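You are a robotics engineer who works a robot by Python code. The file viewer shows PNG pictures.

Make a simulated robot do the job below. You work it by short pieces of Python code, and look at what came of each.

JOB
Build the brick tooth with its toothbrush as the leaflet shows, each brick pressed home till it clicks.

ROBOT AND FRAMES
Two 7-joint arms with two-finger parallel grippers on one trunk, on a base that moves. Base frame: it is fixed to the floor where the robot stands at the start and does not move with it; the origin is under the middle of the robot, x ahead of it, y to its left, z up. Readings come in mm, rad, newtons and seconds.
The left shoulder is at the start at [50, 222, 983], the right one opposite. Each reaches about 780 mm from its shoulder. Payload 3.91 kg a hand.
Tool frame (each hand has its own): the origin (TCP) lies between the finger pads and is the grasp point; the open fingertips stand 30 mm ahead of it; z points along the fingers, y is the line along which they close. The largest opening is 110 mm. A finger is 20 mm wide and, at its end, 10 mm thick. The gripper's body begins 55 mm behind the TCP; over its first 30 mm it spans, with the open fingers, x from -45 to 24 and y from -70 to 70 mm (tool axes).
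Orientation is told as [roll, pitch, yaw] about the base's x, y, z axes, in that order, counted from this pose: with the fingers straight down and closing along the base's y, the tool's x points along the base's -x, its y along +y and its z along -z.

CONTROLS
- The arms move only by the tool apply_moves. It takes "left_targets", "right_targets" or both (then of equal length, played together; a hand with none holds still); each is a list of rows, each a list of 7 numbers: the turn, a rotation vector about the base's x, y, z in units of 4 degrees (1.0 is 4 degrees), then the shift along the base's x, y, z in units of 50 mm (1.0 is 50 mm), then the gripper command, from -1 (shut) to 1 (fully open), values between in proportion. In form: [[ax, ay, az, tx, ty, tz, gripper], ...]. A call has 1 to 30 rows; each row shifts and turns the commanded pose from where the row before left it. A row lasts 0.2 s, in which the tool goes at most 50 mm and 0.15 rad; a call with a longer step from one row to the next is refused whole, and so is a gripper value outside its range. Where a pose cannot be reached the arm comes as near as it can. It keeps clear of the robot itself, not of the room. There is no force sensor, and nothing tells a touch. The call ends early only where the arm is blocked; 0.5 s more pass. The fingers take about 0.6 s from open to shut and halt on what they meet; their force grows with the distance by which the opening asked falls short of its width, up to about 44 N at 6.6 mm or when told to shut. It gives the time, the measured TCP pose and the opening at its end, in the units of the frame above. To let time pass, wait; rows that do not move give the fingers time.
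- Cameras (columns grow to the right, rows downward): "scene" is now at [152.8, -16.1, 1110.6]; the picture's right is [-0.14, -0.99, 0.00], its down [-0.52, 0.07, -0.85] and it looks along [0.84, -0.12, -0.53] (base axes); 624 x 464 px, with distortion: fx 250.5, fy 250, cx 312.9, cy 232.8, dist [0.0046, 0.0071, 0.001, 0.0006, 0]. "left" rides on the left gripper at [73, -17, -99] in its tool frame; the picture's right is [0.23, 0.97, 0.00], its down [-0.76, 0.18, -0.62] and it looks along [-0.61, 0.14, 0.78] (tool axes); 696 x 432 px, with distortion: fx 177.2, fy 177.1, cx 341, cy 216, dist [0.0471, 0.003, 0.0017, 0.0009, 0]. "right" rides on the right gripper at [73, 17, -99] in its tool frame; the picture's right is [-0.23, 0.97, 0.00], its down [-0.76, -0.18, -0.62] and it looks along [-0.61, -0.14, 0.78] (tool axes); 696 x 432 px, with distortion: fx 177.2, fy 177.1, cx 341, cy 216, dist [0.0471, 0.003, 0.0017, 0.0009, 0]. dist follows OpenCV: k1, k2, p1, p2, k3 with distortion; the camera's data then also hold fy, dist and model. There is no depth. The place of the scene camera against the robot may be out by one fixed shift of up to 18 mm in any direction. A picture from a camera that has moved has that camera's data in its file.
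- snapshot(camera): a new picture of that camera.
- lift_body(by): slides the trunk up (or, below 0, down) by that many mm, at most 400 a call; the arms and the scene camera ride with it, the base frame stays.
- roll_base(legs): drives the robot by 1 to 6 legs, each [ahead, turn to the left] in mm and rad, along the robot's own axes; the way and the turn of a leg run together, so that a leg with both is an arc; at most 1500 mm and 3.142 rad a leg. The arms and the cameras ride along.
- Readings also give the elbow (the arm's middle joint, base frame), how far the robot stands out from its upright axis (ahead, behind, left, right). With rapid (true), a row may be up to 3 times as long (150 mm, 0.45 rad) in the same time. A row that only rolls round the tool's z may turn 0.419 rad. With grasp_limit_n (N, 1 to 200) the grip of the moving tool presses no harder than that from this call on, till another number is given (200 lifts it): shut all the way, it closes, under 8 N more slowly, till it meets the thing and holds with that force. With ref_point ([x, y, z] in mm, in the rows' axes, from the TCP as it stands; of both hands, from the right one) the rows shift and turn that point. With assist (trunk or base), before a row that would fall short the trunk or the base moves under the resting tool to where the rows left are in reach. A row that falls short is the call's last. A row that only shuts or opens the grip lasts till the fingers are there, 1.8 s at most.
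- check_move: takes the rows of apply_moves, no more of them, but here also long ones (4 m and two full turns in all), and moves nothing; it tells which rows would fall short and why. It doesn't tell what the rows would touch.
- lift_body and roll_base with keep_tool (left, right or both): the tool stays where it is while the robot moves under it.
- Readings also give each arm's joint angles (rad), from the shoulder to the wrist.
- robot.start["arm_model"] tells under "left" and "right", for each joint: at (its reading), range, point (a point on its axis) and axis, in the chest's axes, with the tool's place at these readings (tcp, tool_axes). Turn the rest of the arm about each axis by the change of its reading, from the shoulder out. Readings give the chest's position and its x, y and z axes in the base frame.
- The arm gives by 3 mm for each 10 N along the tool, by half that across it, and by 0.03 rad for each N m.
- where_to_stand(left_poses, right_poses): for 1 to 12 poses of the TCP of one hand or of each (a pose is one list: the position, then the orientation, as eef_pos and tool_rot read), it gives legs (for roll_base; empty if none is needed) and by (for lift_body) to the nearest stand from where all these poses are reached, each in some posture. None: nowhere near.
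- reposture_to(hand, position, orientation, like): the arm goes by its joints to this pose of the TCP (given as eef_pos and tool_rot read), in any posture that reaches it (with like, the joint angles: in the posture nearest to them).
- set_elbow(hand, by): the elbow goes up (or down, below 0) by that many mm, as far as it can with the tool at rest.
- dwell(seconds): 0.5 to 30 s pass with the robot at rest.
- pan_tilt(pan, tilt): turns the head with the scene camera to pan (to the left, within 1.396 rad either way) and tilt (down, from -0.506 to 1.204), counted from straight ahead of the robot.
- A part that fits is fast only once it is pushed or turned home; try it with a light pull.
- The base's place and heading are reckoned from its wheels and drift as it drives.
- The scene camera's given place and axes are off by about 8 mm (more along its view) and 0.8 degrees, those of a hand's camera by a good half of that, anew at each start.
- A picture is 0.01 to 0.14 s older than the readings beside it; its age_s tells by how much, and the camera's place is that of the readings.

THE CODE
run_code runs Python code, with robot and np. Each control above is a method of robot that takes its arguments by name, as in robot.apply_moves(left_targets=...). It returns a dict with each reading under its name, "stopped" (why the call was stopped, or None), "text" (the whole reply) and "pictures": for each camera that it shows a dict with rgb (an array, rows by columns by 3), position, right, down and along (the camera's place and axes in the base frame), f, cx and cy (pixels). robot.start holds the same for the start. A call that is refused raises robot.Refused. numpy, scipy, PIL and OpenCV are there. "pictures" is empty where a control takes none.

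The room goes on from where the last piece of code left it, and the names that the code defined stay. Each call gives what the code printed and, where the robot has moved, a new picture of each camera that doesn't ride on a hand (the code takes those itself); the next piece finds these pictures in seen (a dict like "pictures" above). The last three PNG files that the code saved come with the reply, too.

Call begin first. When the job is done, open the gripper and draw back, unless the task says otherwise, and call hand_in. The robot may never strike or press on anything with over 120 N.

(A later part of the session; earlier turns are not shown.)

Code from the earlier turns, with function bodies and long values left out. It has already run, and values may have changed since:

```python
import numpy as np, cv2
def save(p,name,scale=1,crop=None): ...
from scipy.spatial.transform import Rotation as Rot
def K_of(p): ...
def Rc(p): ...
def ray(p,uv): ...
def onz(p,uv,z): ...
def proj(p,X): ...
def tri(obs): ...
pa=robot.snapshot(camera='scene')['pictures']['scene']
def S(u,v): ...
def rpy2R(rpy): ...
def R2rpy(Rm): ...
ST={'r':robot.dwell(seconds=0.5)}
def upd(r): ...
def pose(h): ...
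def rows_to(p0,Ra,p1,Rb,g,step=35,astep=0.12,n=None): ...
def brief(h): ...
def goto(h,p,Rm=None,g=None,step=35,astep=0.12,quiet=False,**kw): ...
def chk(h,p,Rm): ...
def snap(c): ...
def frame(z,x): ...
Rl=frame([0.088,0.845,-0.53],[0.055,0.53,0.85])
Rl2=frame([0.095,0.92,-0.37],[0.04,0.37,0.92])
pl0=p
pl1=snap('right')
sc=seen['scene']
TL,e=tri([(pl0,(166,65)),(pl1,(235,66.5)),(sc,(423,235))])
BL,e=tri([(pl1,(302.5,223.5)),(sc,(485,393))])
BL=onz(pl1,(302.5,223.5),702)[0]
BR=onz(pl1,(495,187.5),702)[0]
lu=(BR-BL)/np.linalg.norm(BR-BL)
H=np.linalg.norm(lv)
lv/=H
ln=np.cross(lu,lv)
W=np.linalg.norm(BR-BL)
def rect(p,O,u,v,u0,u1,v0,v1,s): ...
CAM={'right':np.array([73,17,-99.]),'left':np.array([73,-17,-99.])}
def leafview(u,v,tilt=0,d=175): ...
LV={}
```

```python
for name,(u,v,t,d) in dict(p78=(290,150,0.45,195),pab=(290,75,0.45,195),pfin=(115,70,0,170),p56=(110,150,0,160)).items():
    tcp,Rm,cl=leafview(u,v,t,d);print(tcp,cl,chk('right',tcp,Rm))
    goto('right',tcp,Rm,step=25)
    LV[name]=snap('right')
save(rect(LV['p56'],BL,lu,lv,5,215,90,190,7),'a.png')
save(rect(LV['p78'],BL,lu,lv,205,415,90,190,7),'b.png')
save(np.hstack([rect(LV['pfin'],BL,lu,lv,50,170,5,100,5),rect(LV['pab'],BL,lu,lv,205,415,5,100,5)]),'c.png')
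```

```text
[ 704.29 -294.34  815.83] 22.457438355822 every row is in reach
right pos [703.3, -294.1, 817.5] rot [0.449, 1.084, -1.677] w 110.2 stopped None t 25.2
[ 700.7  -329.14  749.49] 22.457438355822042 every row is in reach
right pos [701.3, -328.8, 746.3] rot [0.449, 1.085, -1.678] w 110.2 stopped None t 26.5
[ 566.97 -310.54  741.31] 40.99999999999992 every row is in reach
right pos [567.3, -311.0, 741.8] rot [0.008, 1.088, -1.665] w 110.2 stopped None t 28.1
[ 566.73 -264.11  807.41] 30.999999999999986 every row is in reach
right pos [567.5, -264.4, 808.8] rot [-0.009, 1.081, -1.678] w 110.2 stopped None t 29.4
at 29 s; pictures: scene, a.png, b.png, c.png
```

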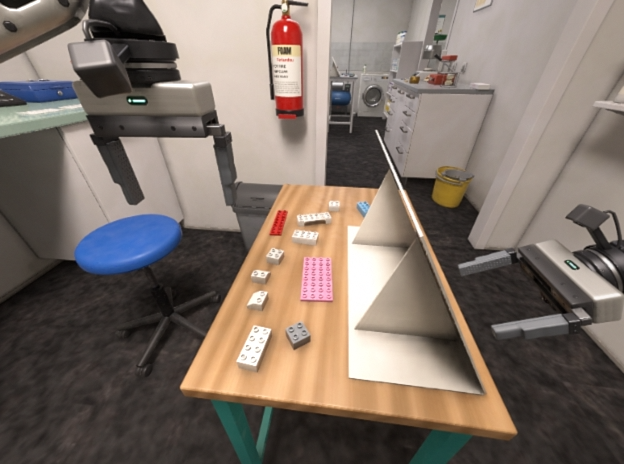

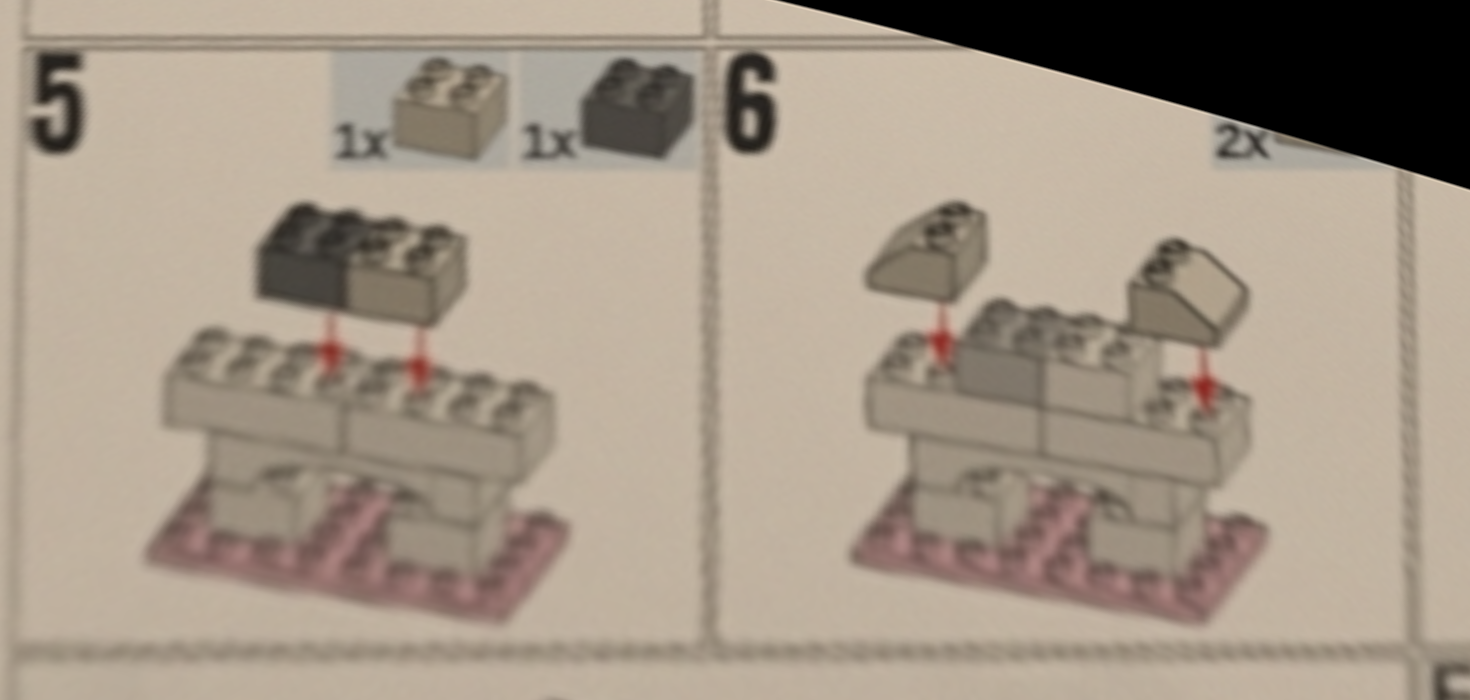

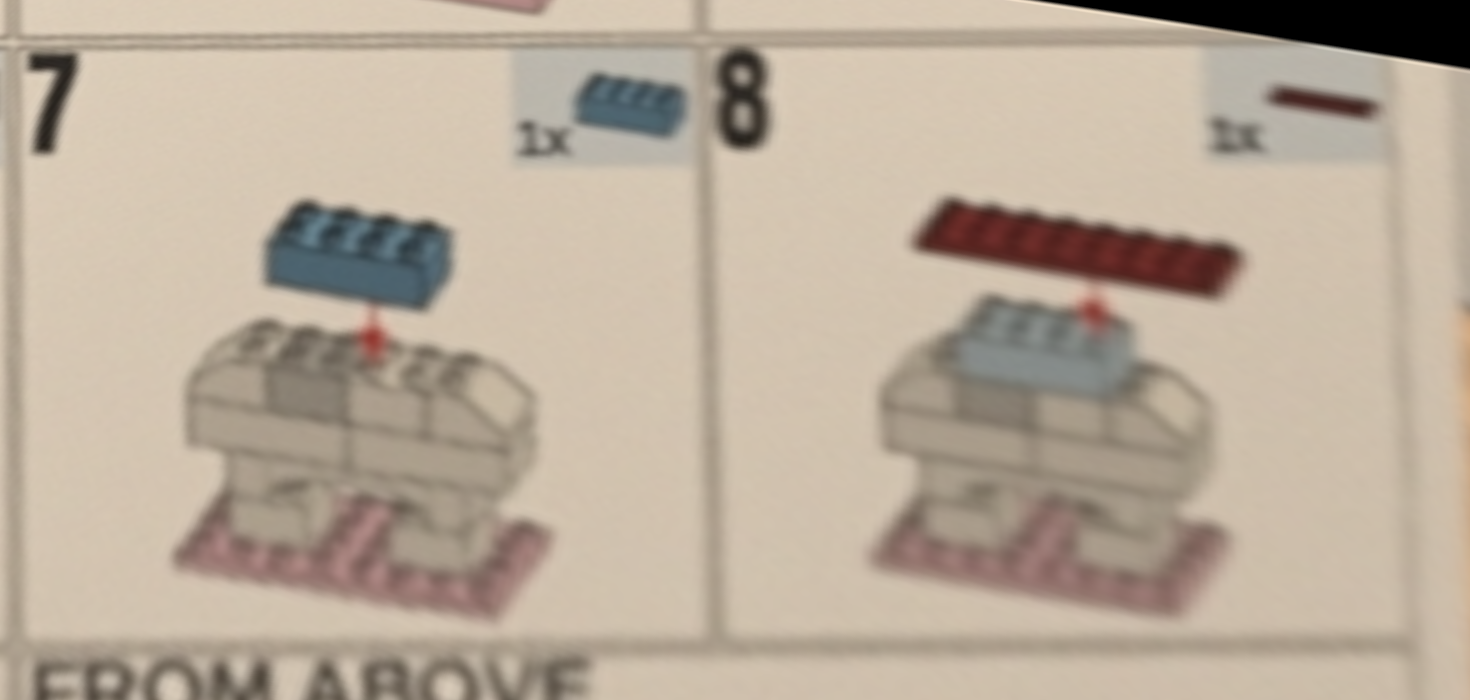

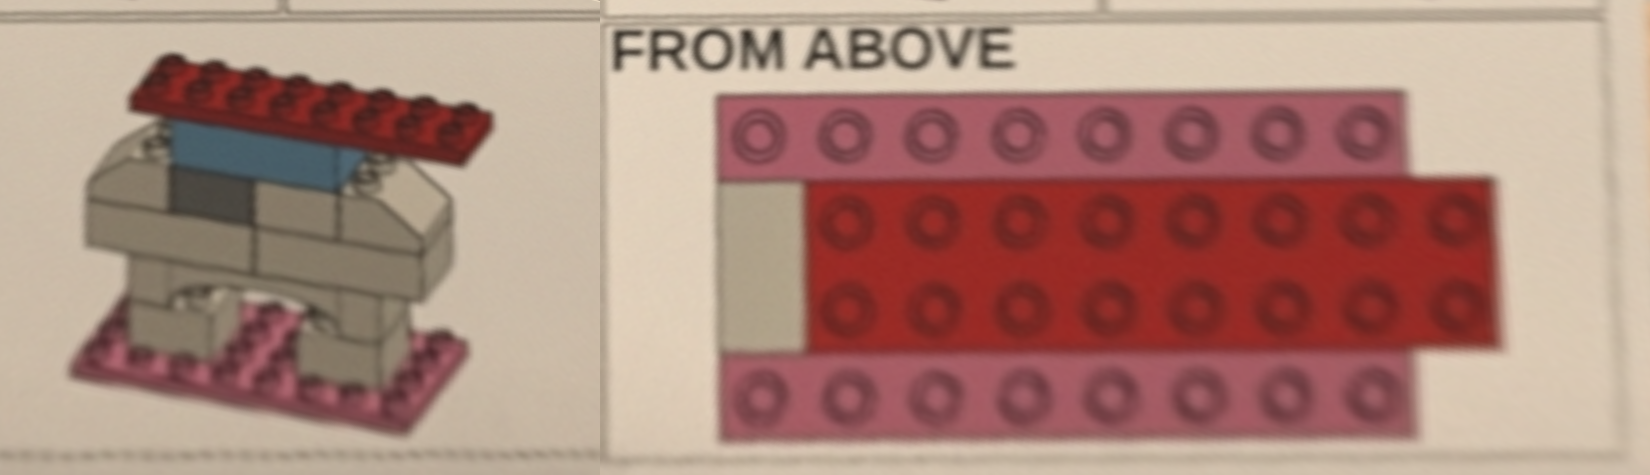

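```python
goto('right',[540,-400,900],Rl)
goto('right',[450,-420,950],rpy2R([0,0,0]))
pr=snap('right');save(pr,'a.png',2)
goto('left',[600,330,960],rpy2R([0,0,0]))
pq=snap('left');save(pq,'b.png',2)
robot.pan_tilt(pan=0.6,tilt=0.9)
ps=snap('scene');save(ps,'c.png',2)
print(ST['r']['text'])
```

```text
right pos [538.9, -399.7, 899.6] rot [0.002, 1.013, -1.676] w 110.2 stopped None t 31.0
right pos [455.2, -418.5, 947.3] rot [0.037, 0.037, -0.064] w 110.2 stopped None t 34.6
left pos [600.3, 329.0, 959.8] rot [-0.002, -0.001, 0.0] w 109.9 stopped None t 36.0
clock: 36.0
left_eef_pos: [600.3, 329.0, 959.8]
left_tool_rot: [-0.002, -0.001, 0.0]
left_width: 109.9
left_joint angles: [1.916, 1.007, -1.552, 1.553, 1.759, -1.883, 0.579]
left_elbow: [358.6, 462.2, 1056.7]
right_eef_pos: [455.5, -418.7, 946.8]
right_tool_rot: [0.038, 0.038, -0.067]
right_width: 110.2
right_joint angles: [2.398, 1.543, -1.923, 1.941, -1.307, 2.018, -2.611]
right_elbow: [220.6, -518.0, 1014.1]
left joints allow a turn about the tool's z of: [3.491, -2.443]
trunk travel left (down, up): [-241.0, 242.0]
robot x, y, heading: [145.8, -1.7, -0.002]
stands out: [502.0, 293.0, 524.0, 578.0]
chest position: [144.4, -0.4, 998.3]
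chest axes: [[1.0, 0.0006, 0.0], [-0.0006, 1.0, 0.0002], [0.0, -0.0002, 1.0]]
head pan, tilt: [0.002, 0.6]
at 37 s; pictures: scene, a.png, b.png, c.png
```

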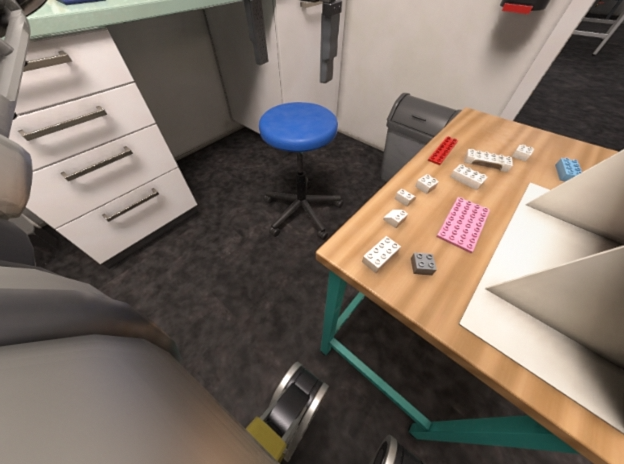

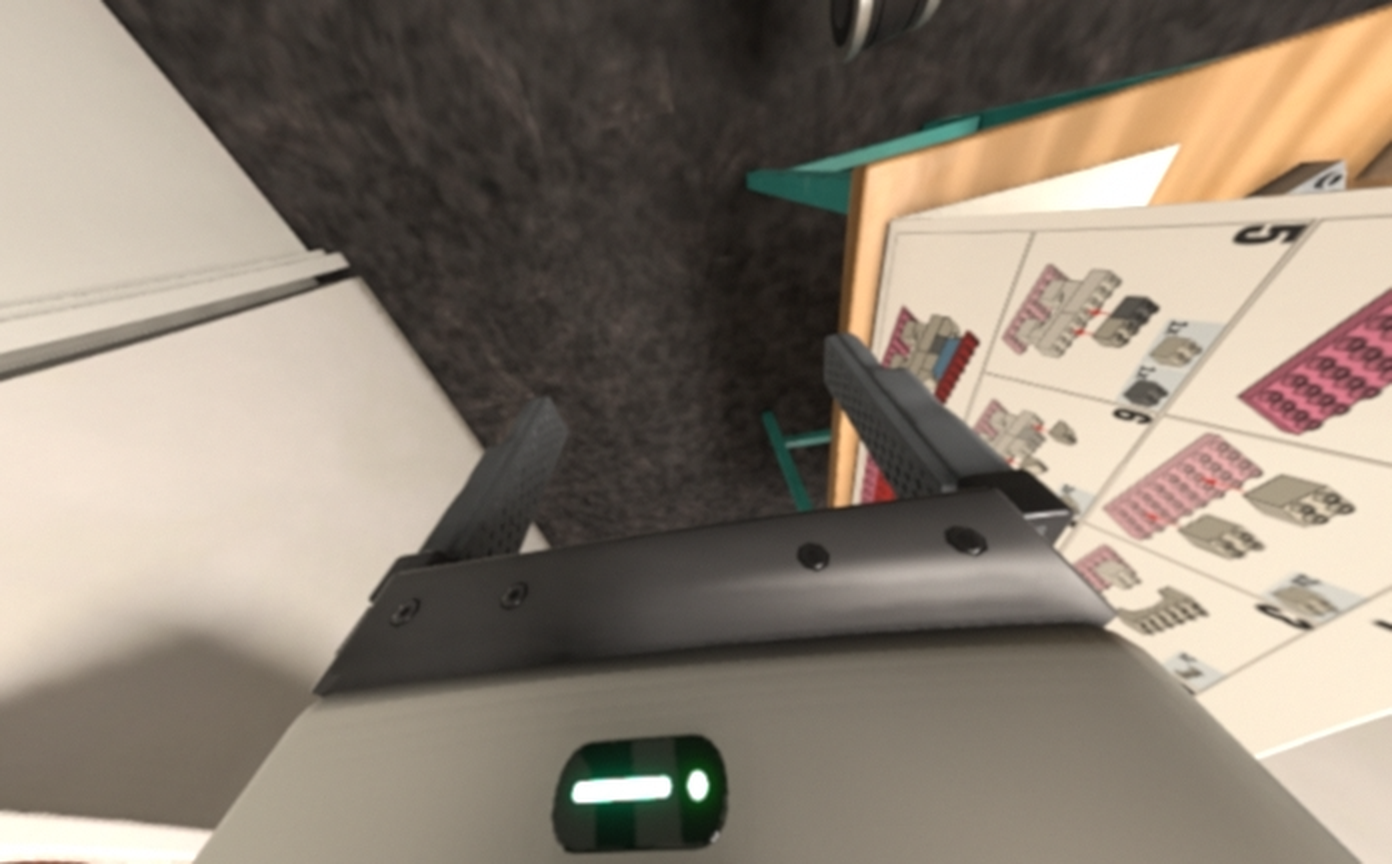

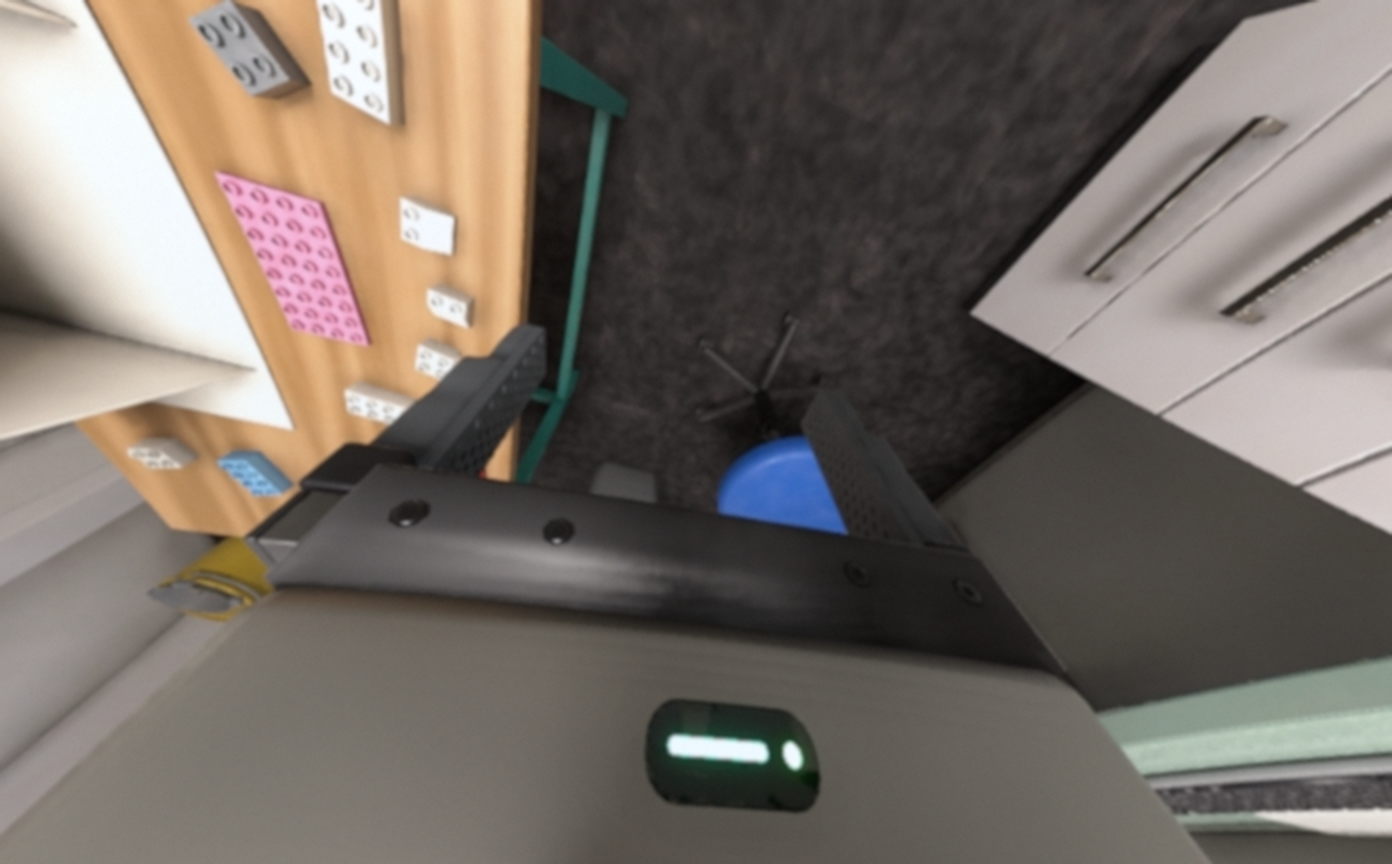

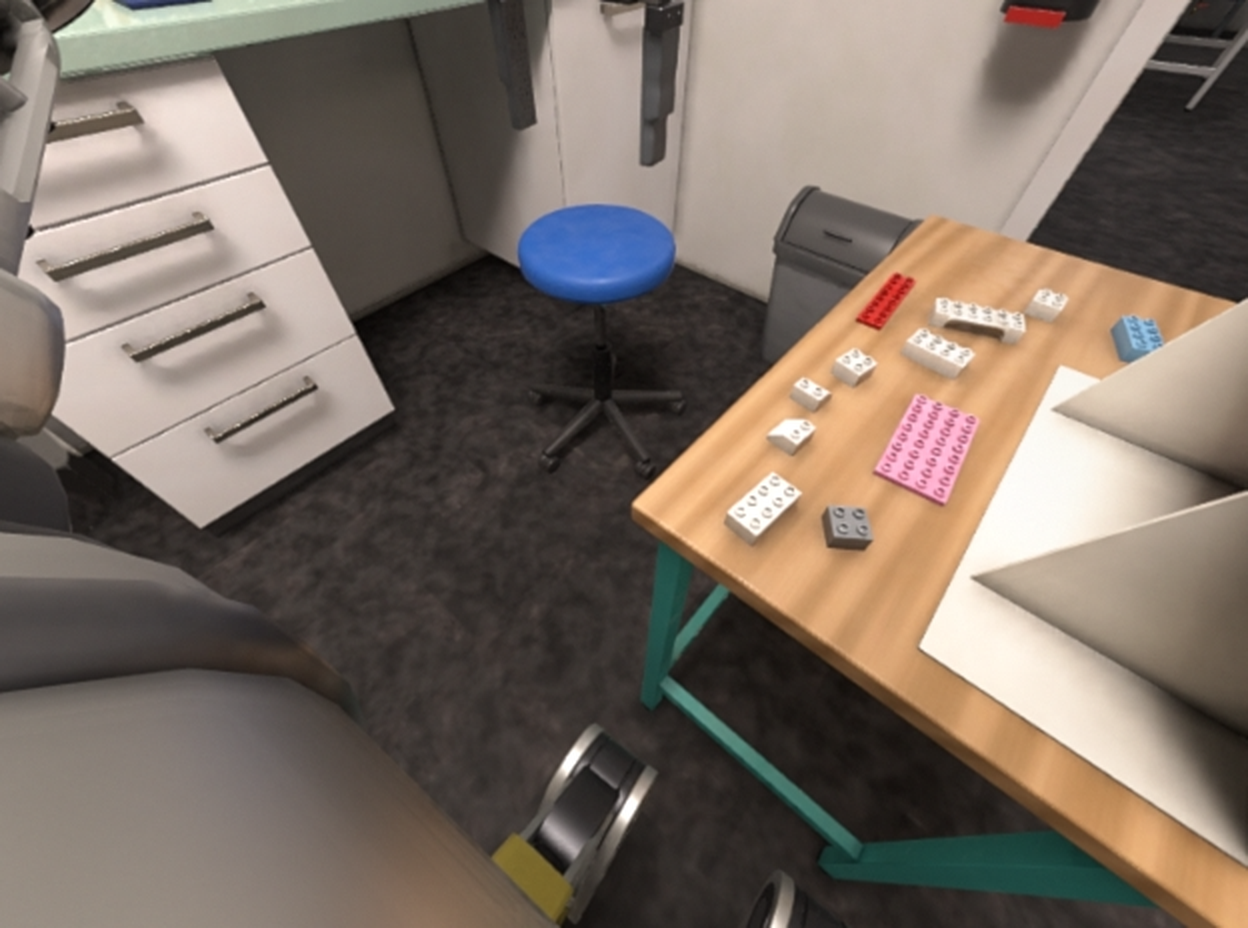

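```python
print('stool wheels',onz(ps,np.array([(548,468),(645,473),(678,412),(535,402)])/2,0))
print('stool centre',onz(ps,np.array([(602,398)])/2,110))
print('drawers',onz(ps,np.array([(394,424),(210,538)])/2,0))
print('legs',onz(ps,np.array([(650,712),(825,872)])/2,0))
print('bin',onz(ps,np.array([(765,362)])/2,0))
print('wall',onz(ps,np.array([(675,262),(765,300)])/2,0))
print('blue',tri([(ps,(1138/2,330/2)),(pq,(250/2,472/2))]))
print('white r',onz(pq,[(155/2,455/2)],720),onz(pl1,[(1062/2,305/2)],720))
Rb=frame([-0.15,0.5,-0.85],[-0.1,0.85,0.5])
print(chk('right',[400,-480,900],Rb))
goto('right',[400,-480,900],Rb)
pr2=snap('right');save(pr2,'a.png',2)
```

```text
stool wheels [[ 844.19  710.57    0.  ]
 [ 980.76  480.17    0.  ]
 [1232.61  524.87    0.  ]
 [1020.94  910.36    0.  ]]
stool centre [[1061.86  679.84  110.  ]]
drawers [[ 714.56 1194.26    0.  ]
 [ 203.45 1258.56    0.  ]]
legs [[ 483.06  144.98    0.  ]
 [ 443.51 -228.13    0.  ]]
bin [[1594.27  405.6     0.  ]]
wall [[1962.27  972.59    0.  ]
 [1921.67  555.87    0.  ]]
blue (array([ 993.38, -156.94,  719.38]), [array([-4.3,  3. ]), array([-3.9,  2.8])])
white r [[ 967.9  -224.86  720.  ]] [[ 978.7 -238.2  720. ]]
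right hand would fall short: row 1, 2, 3, 4, 5, 6, 7, 8, 9, 10 (row 1: joint 1, 6 at its end (1 is at the shoulder); short by 3.0 mm and 0.035 rad; another posture of the arm reaches the last pose; with assist the robot looks for a place from which the rows are in reach)
right pos [453.0, -423.3, 943.1] rot [0.055, 0.082, -0.175] w 110.2 stopped None t 38.4
at 38 s; pictures: scene, a.png
```

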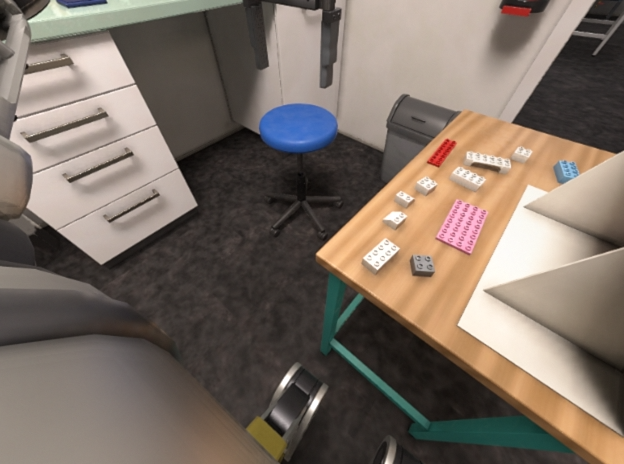

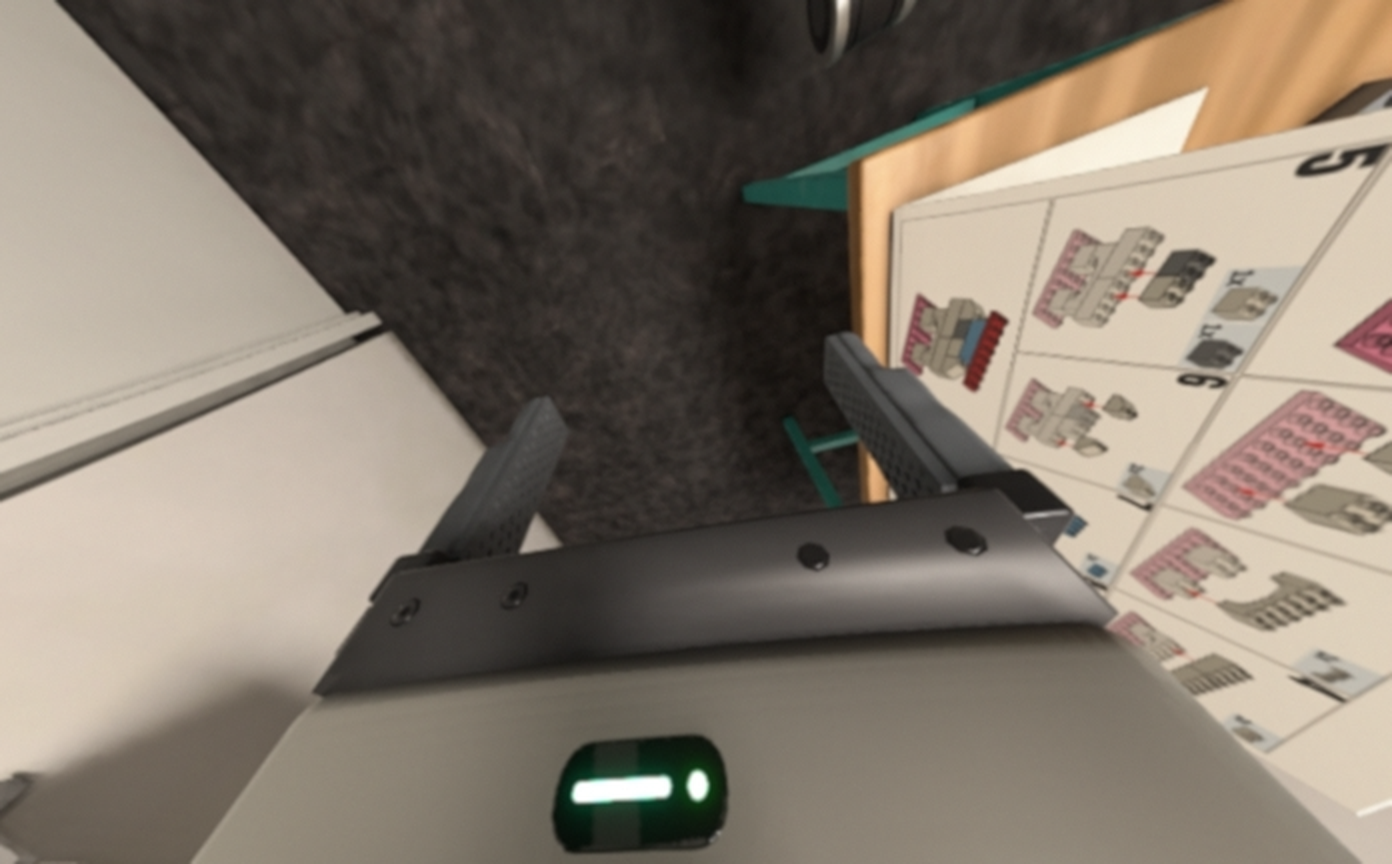

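```python
save(LV['pfin'],'a.png',2);save(LV['p12'],'b.png',2)
```

```text
at 38 s; pictures: a.png, b.png
```

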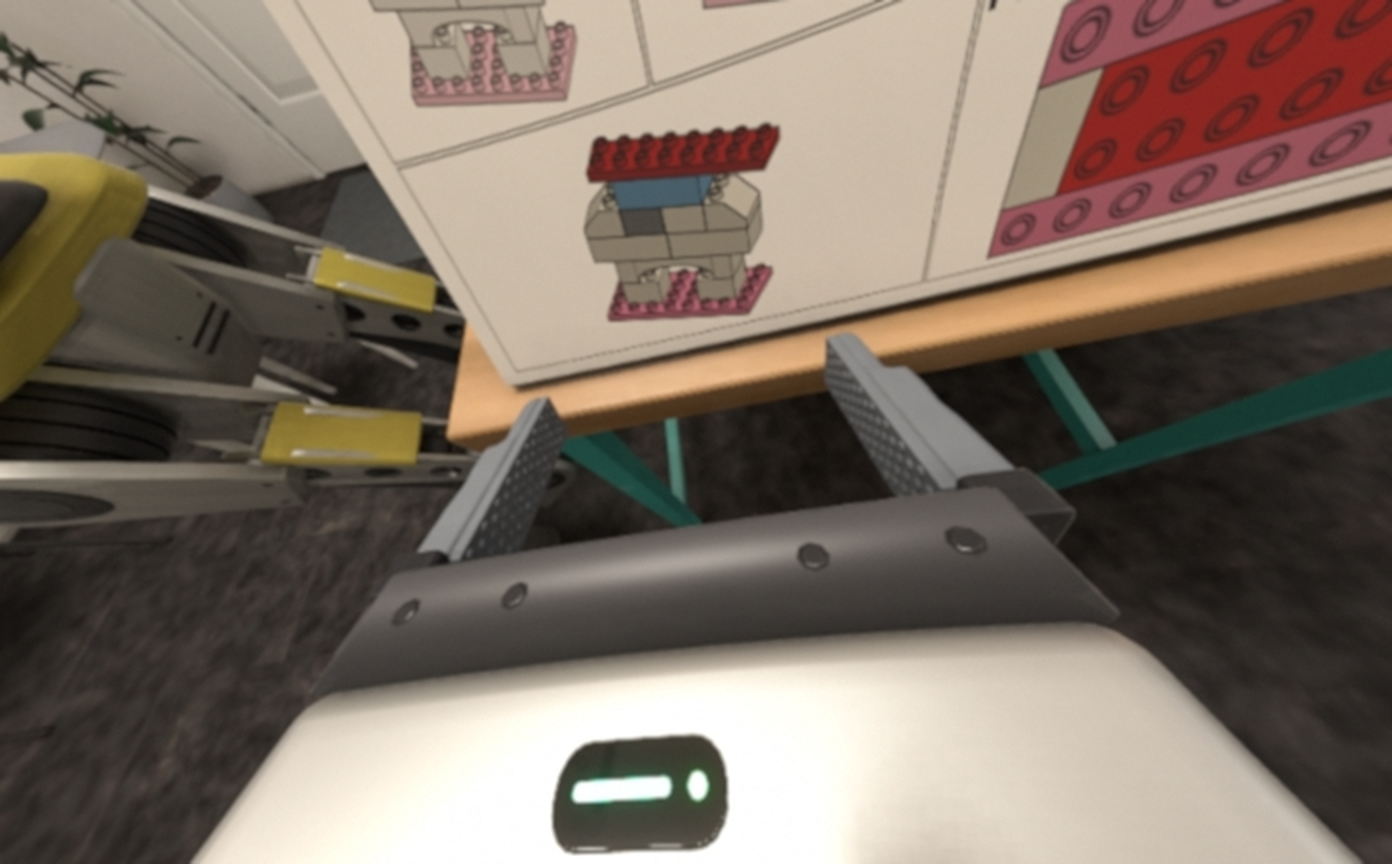

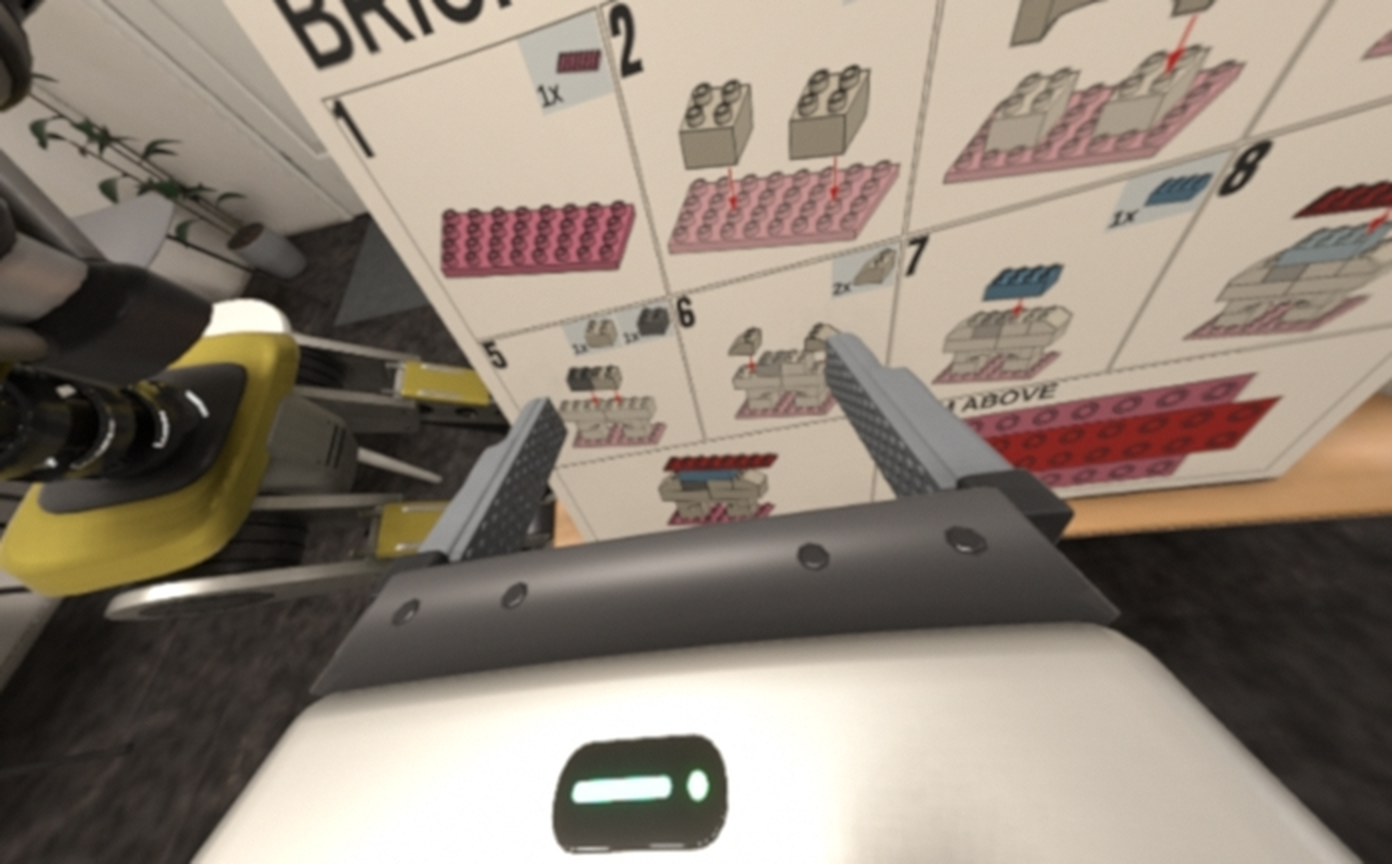

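```python
from scipy.optimize import least_squares
AM=robot.start['arm_model']
def fk(h,q,chest=None):
    m=AM[h]; T=np.eye(4); pts=[]
    for i in range(7):
        a=np.array(m['axis'][i],float);a/=np.linalg.norm(a);p=np.array(m['point'][i],float)
        pts.append(T[:3,:3]@p+T[:3,3])
        Ri=Rot.from_rotvec(a*(q[i]-m['at'][i])).as_matrix();Ti=np.eye(4);Ti[:3,:3]=Ri;Ti[:3,3]=p-Ri@p
        T=T@Ti
    tcp=T[:3,:3]@np.array(m['tcp'])+T[:3,3]; Rm=T[:3,:3]@np.array(m['tool_axes']).T
    if chest is None: chest=(np.array(ST['r']['chest position']),np.array(ST['r']['chest axes']).T)
    c,C=chest
    return C@tcp+c,C@Rm,np.array(pts)@C.T+c
def ik(h,p,Rm,q0,chest=None,w=0.5,mid=0.0):
    rg=np.array(AM[h]['range']);q0=np.clip(q0,rg[:,0]+0.03,rg[:,1]-0.03)
    def f(q):
        t,Rq,_=fk(h,q,chest)
        return np.r_[t-p,Rot.from_matrix(Rq@Rm.T).as_rotvec()*200,w*(q-q0),mid*((q-rg.mean(1))/(rg[:,1]-rg[:,0])*2)**3]
    s=least_squares(f,q0,bounds=(rg[:,0]+0.02,rg[:,1]-0.02))
    return s.x,np.linalg.norm(s.fun[:6])
def q_of(h): return np.array(ST['r'][h+'_joint angles'])
upd(robot.roll_base(legs=[[-250,0]]))
upd(robot.lift_body(by=70))
for h in('left','right'): print(fk(h,q_of(h))[0],pose(h)[0])
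def base(): x,y,t=ST['r']['robot x, y, heading']; return np.array([x,y,0.]),t
def rel(a,l,z):
    o,t=base(); return o+np.array([a*np.cos(t)-l*np.sin(t),a*np.sin(t)+l*np.cos(t),z])
def down(yaw): return rpy2R([0,0,yaw])
for h,sg in(('left',1),('right',-1)):
    q,e=ik(h,rel(380,sg*200,900),down(0),np.array(AM[h]['at']),mid=2);print(h,q,e,fk(h,q)[2][3])
print(ST['r']['text'])
```

```text
[ 352.83  330.14 1029.59] [ 351.8  330.5 1028.2]
[ 207.03 -423.28 1012.55] [ 205.8 -421.4 1012.8]
left [ 1.7   0.94 -1.67  2.08  1.64 -1.54  1.13] 0.008094615044110244 [ 138.02  450.68 1098.58]
right [ 1.69  0.95 -1.66  2.09 -1.5   1.54 -2.01] 0.007234516698672549 [ 137.27 -453.56 1096.63]
clock: 41.7
left_eef_pos: [351.8, 330.5, 1028.2]
left_tool_rot: [0.0, -0.001, 0.002]
left_width: 109.9
left_joint angles: [1.902, 1.014, -1.555, 1.567, 1.751, -1.868, 0.583]
left_elbow: [112.5, 466.6, 1129.6]
right_eef_pos: [205.8, -421.4, 1012.8]
right_tool_rot: [0.052, 0.08, -0.174]
right_width: 110.2
right_joint angles: [2.374, 1.562, -1.939, 1.927, -1.306, 2.011, -2.524]
right_elbow: [-29.5, -519.3, 1085.1]
trunk travel left (down, up): [-316.0, 166.0]
robot x, y, heading: [-102.0, -1.6, -0.0]
stands out: [502.0, 293.0, 525.0, 577.0]
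chest position: [-101.1, -0.8, 1075.3]
chest axes: [[1.0, 0.0019, -0.0001], [-0.0019, 1.0, 0.0], [0.0001, 0.0, 1.0]]
head pan, tilt: [0.6, 0.902]
at 42 s; pictures: scene
```

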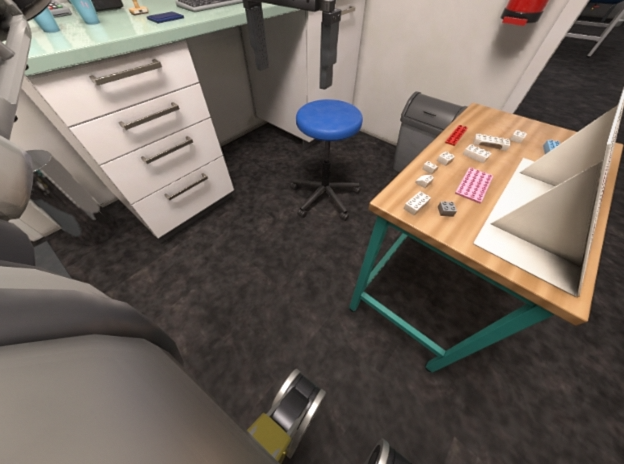

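```python
def repost(h,p,Rm,like=None):
    kw={} if like is None else dict(like=[float(x) for x in like])
    r=upd(robot.reposture_to(hand=h,position=[float(x) for x in p],orientation=[float(x) for x in R2rpy(Rm)],**kw)); brief(h); print('q',q_of(h),'elbow',r[h+'_elbow']); return r
for h,sg in(('left',1),('right',-1)):
    q0=np.array(AM[h]['at']);q0[:4]=[1.0,0.4,-0.7,1.9]
    q,e=ik(h,rel(400,sg*200,880),down(0),q0,mid=1);print(h,q,e,fk(h,q)[2][3])
    repost(h,rel(400,sg*200,880),down(0),q)
print(ST['r']['stands out'])
Rb=rpy2R([0,0.55,0])
print(chk('left',rel(430,200,780),Rb))
goto('left',rel(430,200,780),Rb)
pb1=snap('left');save(pb1,'a.png',2)
```

```text
left [ 1.37  0.9  -1.35  2.    1.49 -1.68  1.08] 0.0027459335376642515 [ 146.2   442.06 1039.97]
left pos [298.0, 199.9, 879.5] rot [0.0, -0.001, -0.001] w 109.9 stopped None t 44.0
q [ 1.37  0.89 -1.34  2.    1.48 -1.69  1.08] elbow [144.8, 441.3, 1034.9]
right [ 1.41  0.91 -1.38  2.   -1.64  1.66 -2.06] 0.0024833997047718675 [ 144.68 -444.89 1044.81]
right pos [297.4, -201.0, 878.8] rot [-0.001, 0.0, -0.001] w 110.2 stopped None t 46.6
q [ 1.42  0.91 -1.39  2.   -1.63  1.66 -2.06] elbow [145.0, -445.8, 1042.7]
[446.0, 293.0, 507.0, 510.0]
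every row is in reach
left pos [328.6, 196.6, 779.3] rot [-0.003, 0.554, -0.005] w 109.9 stopped None t 48.1
at 48 s; pictures: scene, a.png
```

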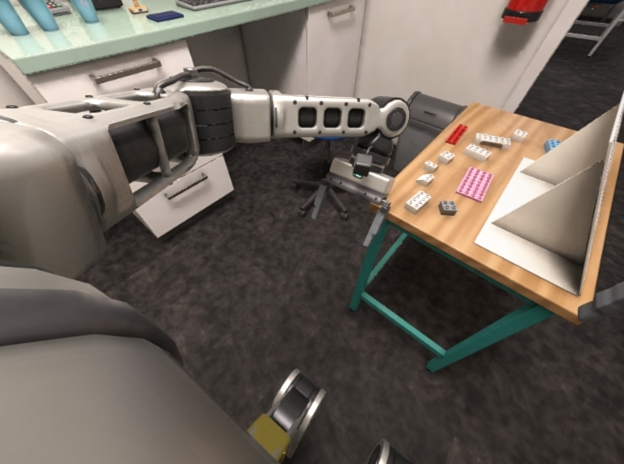

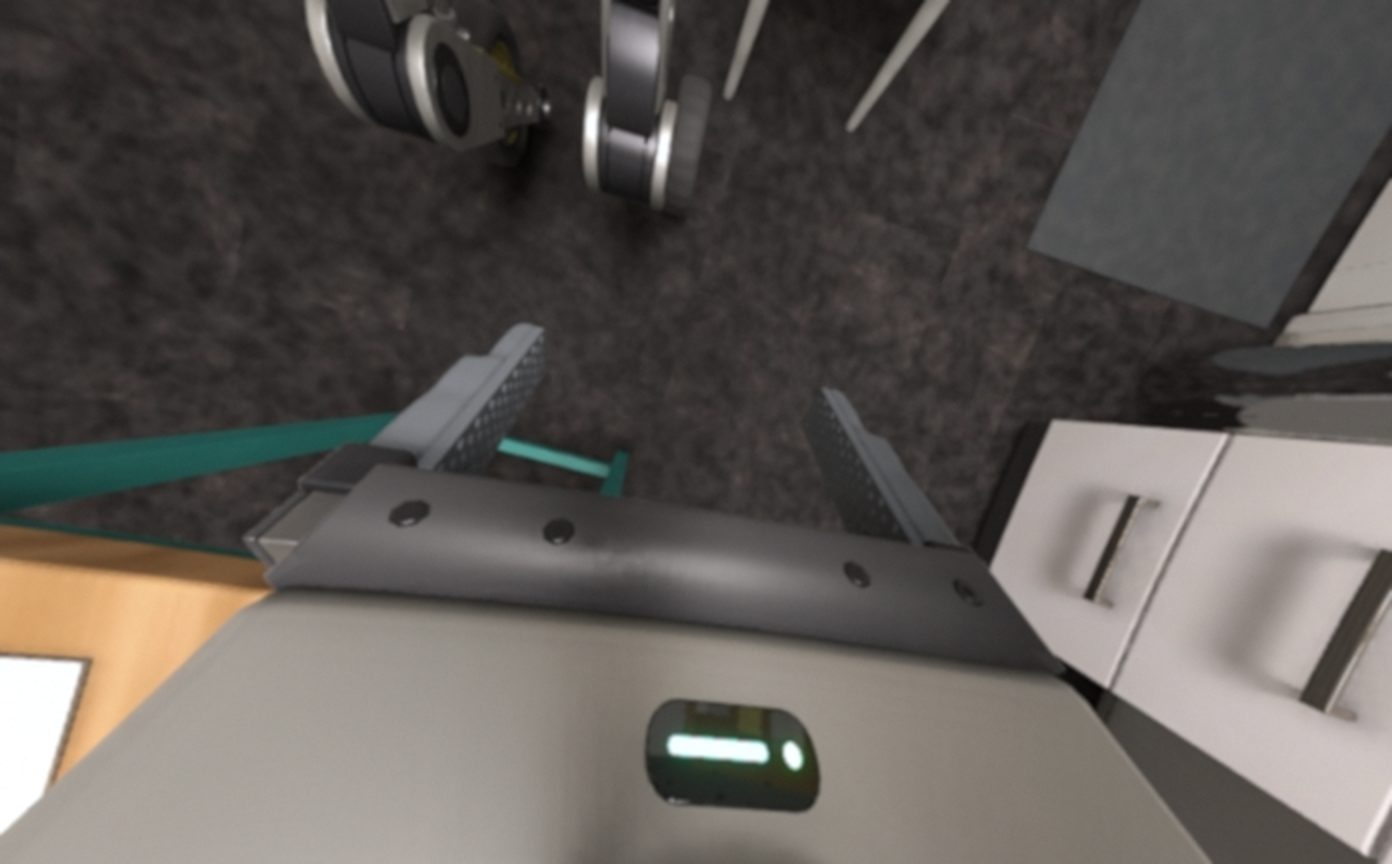

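```python
print('white legs',onz(pb1,[(364,50),(425,65)],0))
print('wheel L front/back',onz(pb1,[(340,107),(348,38)],110))
print('wheel R',onz(pb1,[(258,82)],110))
sc=seen['scene']
print('knee',tri([(pb1,(315,100)),(sc,(308,378))]))
goto('left',rel(400,200,900),down(0))
goto('right',rel(400,-200,900),down(0))
robot.pan_tilt(pan=-0.9,tilt=0.75)
pa2=snap('scene');save(pa2,'a.png',2)
pr3=snap('right');save(pr3,'b.png',2)
```

```text
white legs [[-345.66  262.8     0.  ]
 [-360.53  559.02    0.  ]]
wheel L front/back [[ -42.89  199.04  110.  ]
 [-285.88  183.03  110.  ]]
wheel R [[ -47.74 -123.39  110.  ]]
knee (array([ 96.65, 126.68, 414.9 ]), [array([-0.7,  0.1]), array([-0.6, -0.2])])
left pos [297.0, 198.3, 902.5] rot [0.002, -0.004, 0.007] w 109.9 stopped None t 49.5
right pos [297.8, -201.8, 900.7] rot [-0.002, 0.0, 0.001] w 110.2 stopped None t 50.1
at 52 s; pictures: scene, a.png, b.png
```

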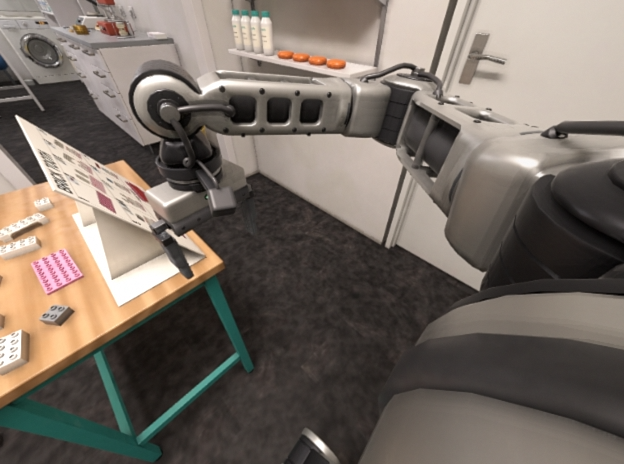

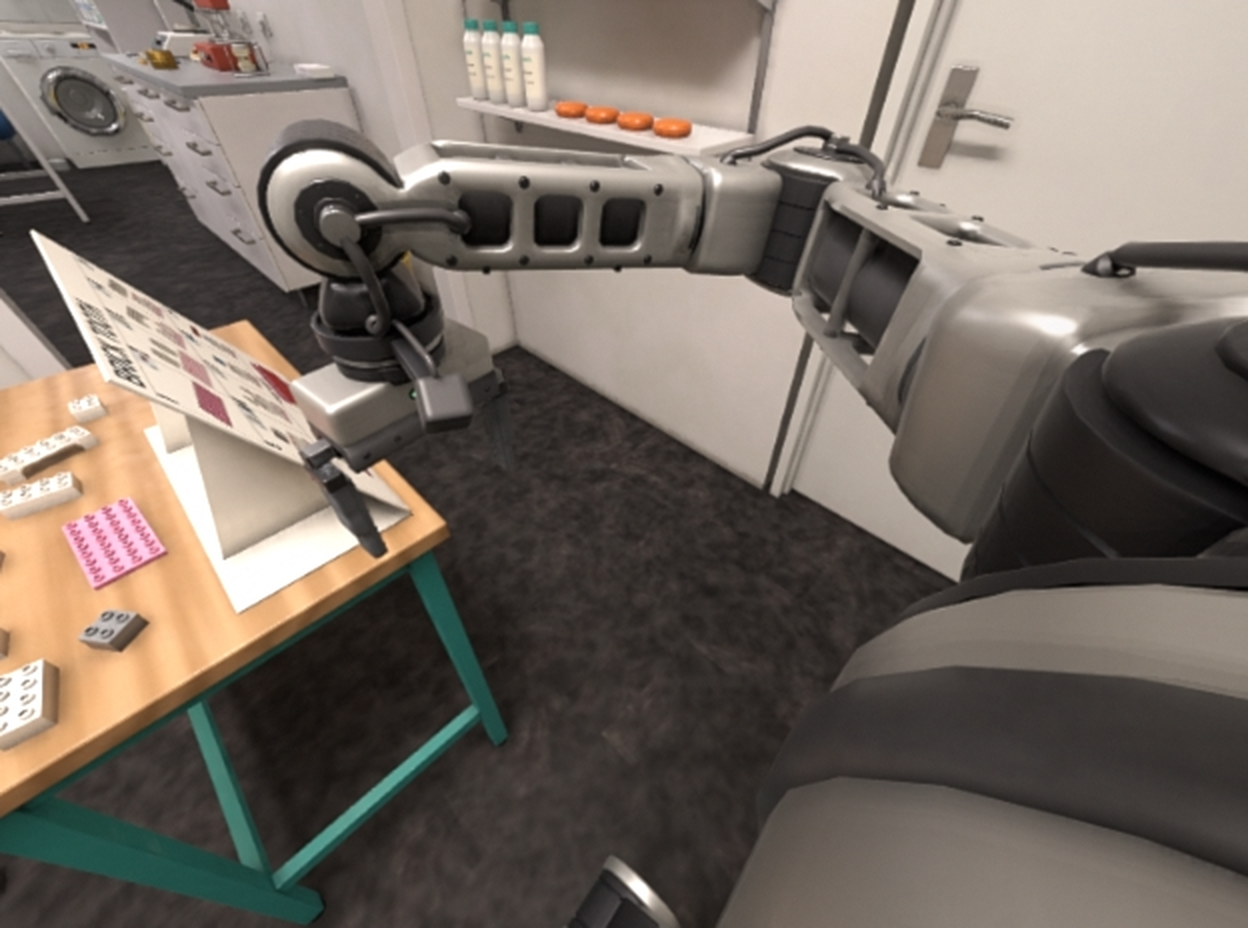

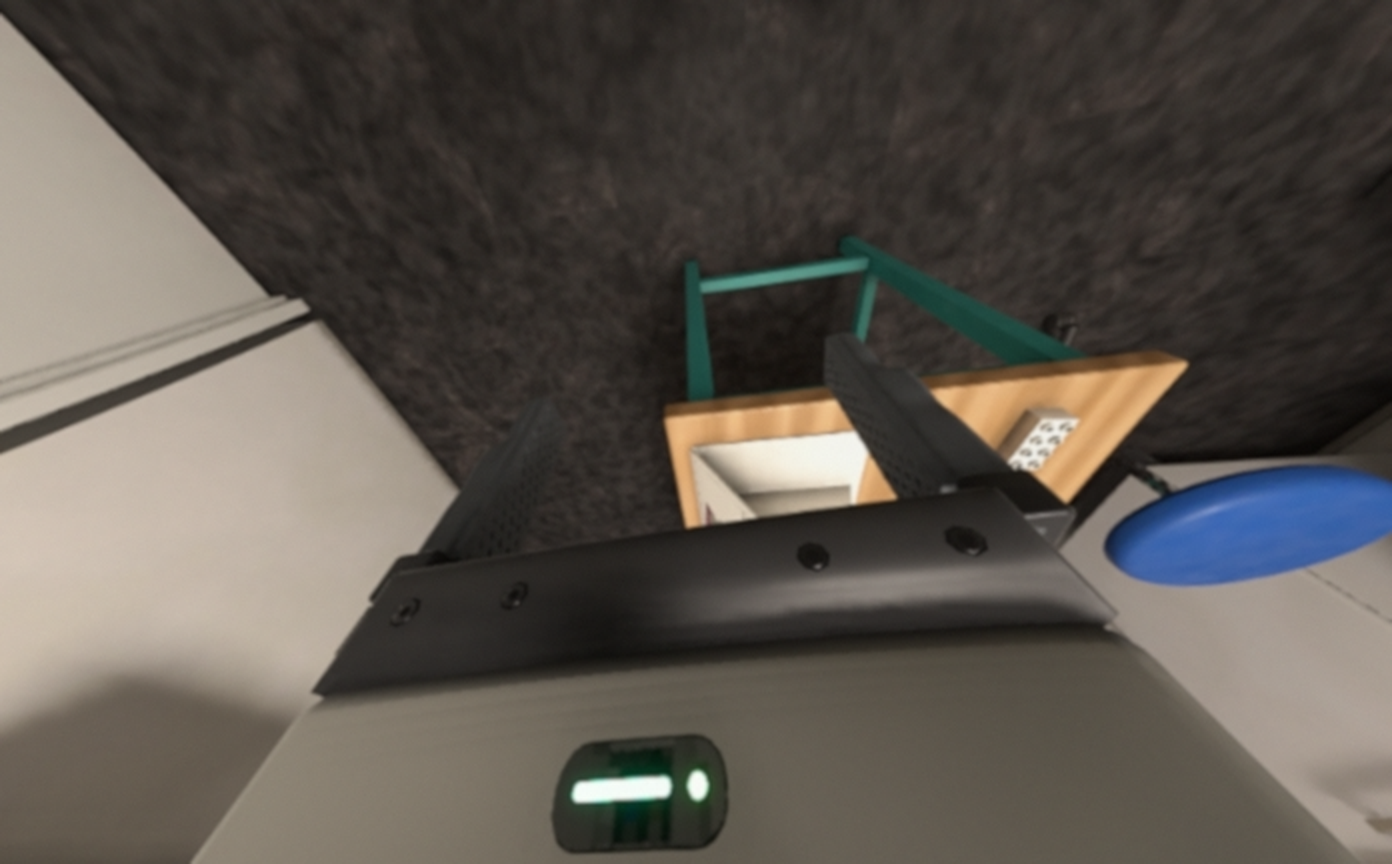

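```python
print('shelf far corner',tri([(pa,(321/1.5,163/1.5)),(pa2,(457/2,101/2))]))
print('shelf near corner',tri([(pa,(512/1.5,187/1.5)),(pa2,(700/2,150/2))]))
print('shelf near wall corner',tri([(pa,(543/1.5,178/1.5)),(pa2,(753/2,135/2))]))
print('wall',onz(pa2,[(518/2,345/2),(772/2,495/2),(958/2,583/2)],0))
for h,sg in(('left',1),('right',-1)):
  for pit in (-0.7,-1.2):
    q0=q_of(h).copy();q0[:4]=[0.3,0.1,-0.1,1.9]
    q,e=ik(h,rel(380,sg*170,850),rpy2R([0,pit,0]),q0,mid=1);print(h,q,e,fk(h,q)[2][3]-base()[0],fk(h,q)[2][5]-base()[0])
```

```text
shelf far corner (array([ 1514.15, -1188.77,   959.8 ]), [array([0.2, 0.2]), array([-0.2, -0.2])])
shelf near corner (array([  578.74, -1036.77,   965.05]), [array([-0.5, -1. ]), array([0.4, 1.1])])
shelf near wall corner (array([  594.43, -1277.55,   958.09]), [array([-0.1, -0.2]), array([0.1, 0.3])])
wall [[ 1698.5  -1409.83     0.  ]
 [  331.29 -1258.38     0.  ]
 [ -218.54 -1269.15     0.  ]]
left [ 0.53  0.79 -0.84  2.48  0.35 -1.74  1.1 ] 0.0121077287530594 [172.35 423.18 886.03] [257.6  169.99 995.31]
left [-0.02  0.7  -0.72  2.49 -0.5  -1.26  1.03] 2.6223224652272963 [ 59.57 404.45 833.43] [204.26 168.88 916.4 ]
right [ 0.78  0.91 -1.1   2.49 -2.7   1.65 -1.84] 0.016800144320685793 [ 194.78 -445.46  936.05] [ 257.64 -169.95  995.34]
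right [-0.37  0.29 -0.01  2.49 -2.84  0.91 -2.98] 57.43106619938464 [ -33.53 -307.17  796.91] [ 218.32 -241.62  922.01]
at 52 s; pictures: none, as the robot has not moved
```

```python
from scipy.spatial import ConvexHull
def prism(xy,z0,z1): return np.array([list(p)+[z] for p in xy for z in (z0,z1)],float)
OBS={}
def addobs(n,pts): OBS[n]=ConvexHull(pts).equations
addobs('table',prism([(475,198),(430,-261),(1180,-345),(1232,120)],0,700))
addobs('leaflet',np.array([BL,BR,TL,TL+lu*W,(583,-60,700),(850,-90,700)]))
addobs('shelf',prism([(575,-1040),(1520,-1160),(1520,-1400),(575,-1300)],880,1900))
addobs('wallR',prism([(-800,-1200),(1700,-1380),(1700,-1600),(-800,-1600)],0,2000))
addobs('chair',prism([(-330,240),(-330,600),(-800,600),(-800,240)],0,900))
addobs('stool',prism([(820,710),(965,455),(1250,510),(1290,800),(1020,935)],0,560))
addobs('drawers',prism([(190,1220),(720,1150),(1600,1080),(1600,1800),(190,1800)],0,1000))
addobs('bin',prism([(1560,420),(1560,100),(1900,100),(1900,420)],0,600))
def dist(n,P): E=OBS[n]; return (P@E[:,:3].T+E[:,3]).max(1)
def arm_spheres(h,q,chest):
    t,Rm,P=fk(h,q,chest); S=[]
    for a,b,r in((P[1],P[3],68),(P[3],P[5],58)):
        for s in np.linspace(0,1,6): S.append(list(a+(b-a)*s)+[r])
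    for pt,r in(((0,0,-130),50),((-10,45,-80),42),((-10,-45,-80),42),(CAM[h]+np.array([8,0,-8]),30),((0,60,15),17),((0,-60,15),17),((0,60,-25),20),((0,-60,-25),20)):
        S.append(list(t+Rm@np.array(pt,float))+[r])
    return np.array(S)
def Rz(t): return Rot.from_euler('z',t).as_matrix()
def drive_check(legs,ql=None,qr=None,zc=None,start=None):
    o,t=base() if start is None else (np.array([start[0],start[1],0.]),start[2])
    ql=q_of('left') if ql is None else ql; qr=q_of('right') if qr is None else qr
    zc=ST['r']['chest position'][2] if zc is None else zc
    ch=(np.array([0,0,zc]),np.eye(3))
    parts={'L':arm_spheres('left',ql,ch),'R':arm_spheres('right',qr,ch),'base':np.array([[0,0,300,295.]])}
    for a,dt in legs:
        best={}
        for k in range(40):
            o=o+a/40*np.array([np.cos(t+dt/80),np.sin(t+dt/80),0]);t+=dt/40
            for pn,S in parts.items():
                P=S[:,:3]@Rz(t).T+o
                for n in OBS:
                    d=(dist(n,P)-S[:,3]).min(); best[(pn,n)]=min(best.get((pn,n),1e9),d)
        print([round(a),round(dt,2)],'->',o[:2].round(),round(t,2),{k:round(v) for k,v in best.items() if v<110})
zc=1235
ch=(np.array([0,0,zc]),np.eye(3))
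qlT,e=ik('left',[360,200,1060],down(0),q_of('left'),ch,mid=1);print(qlT,e,fk('left',qlT,ch)[2][3])
q0=q_of('right').copy();q0[:4]=[0.5,-0.1,-0.6,1.3]
for w in (3,):
    qrT,e=ik('right',[400,-60,830],down(0),q0,ch,w=w,mid=1);print(qrT,e,fk('right',qrT,ch)[2][3],fk('right',qrT,ch)[0])
legs=[[60,0],[0,-1.35],[330,0],[470,1.245],[700,0],[0,1.57]]
drive_check(legs,qlT,qrT,zc)
```

```text
[ 1.61  0.98 -1.56  2.16  1.61 -1.6   1.18] 0.0029459806704831776 [ 231.9   458.53 1242.17]
[ 0.67  0.31 -1.09  1.57 -2.42  1.64 -2.13] 0.057320980922897925 [ 235.91 -297.4  1014.18] [400.02 -59.99 830.  ]
[60, 0] -> [-42.  -2.] 0.0 {('R', 'table'): 98, ('R', 'leaflet'): 66, ('base', 'chair'): -53}
[0, -1.35] -> [-42.  -2.] -1.35 {('L', 'leaflet'): 21, ('R', 'table'): 98, ('R', 'leaflet'): 40, ('base', 'chair'): -7}
[330, 0] -> [  30. -324.] -1.35 {('L', 'leaflet'): 54, ('base', 'table'): 97, ('base', 'chair'): -5}
[470, 1.25] -> [ 359. -616.] -0.1 {('R', 'shelf'): 12, ('base', 'table'): -17, ('base', 'leaflet'): 109}
[700, 0] -> [1055. -690.] -0.1 {('R', 'shelf'): 33, ('base', 'table'): 61}
[0, 1.57] -> [1055. -690.] 1.47 {('L', 'leaflet'): 71, ('R', 'table'): 98, ('R', 'shelf'): 57, ('base', 'table'): 61}
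at 52 s; pictures: none, as the robot has not moved
```

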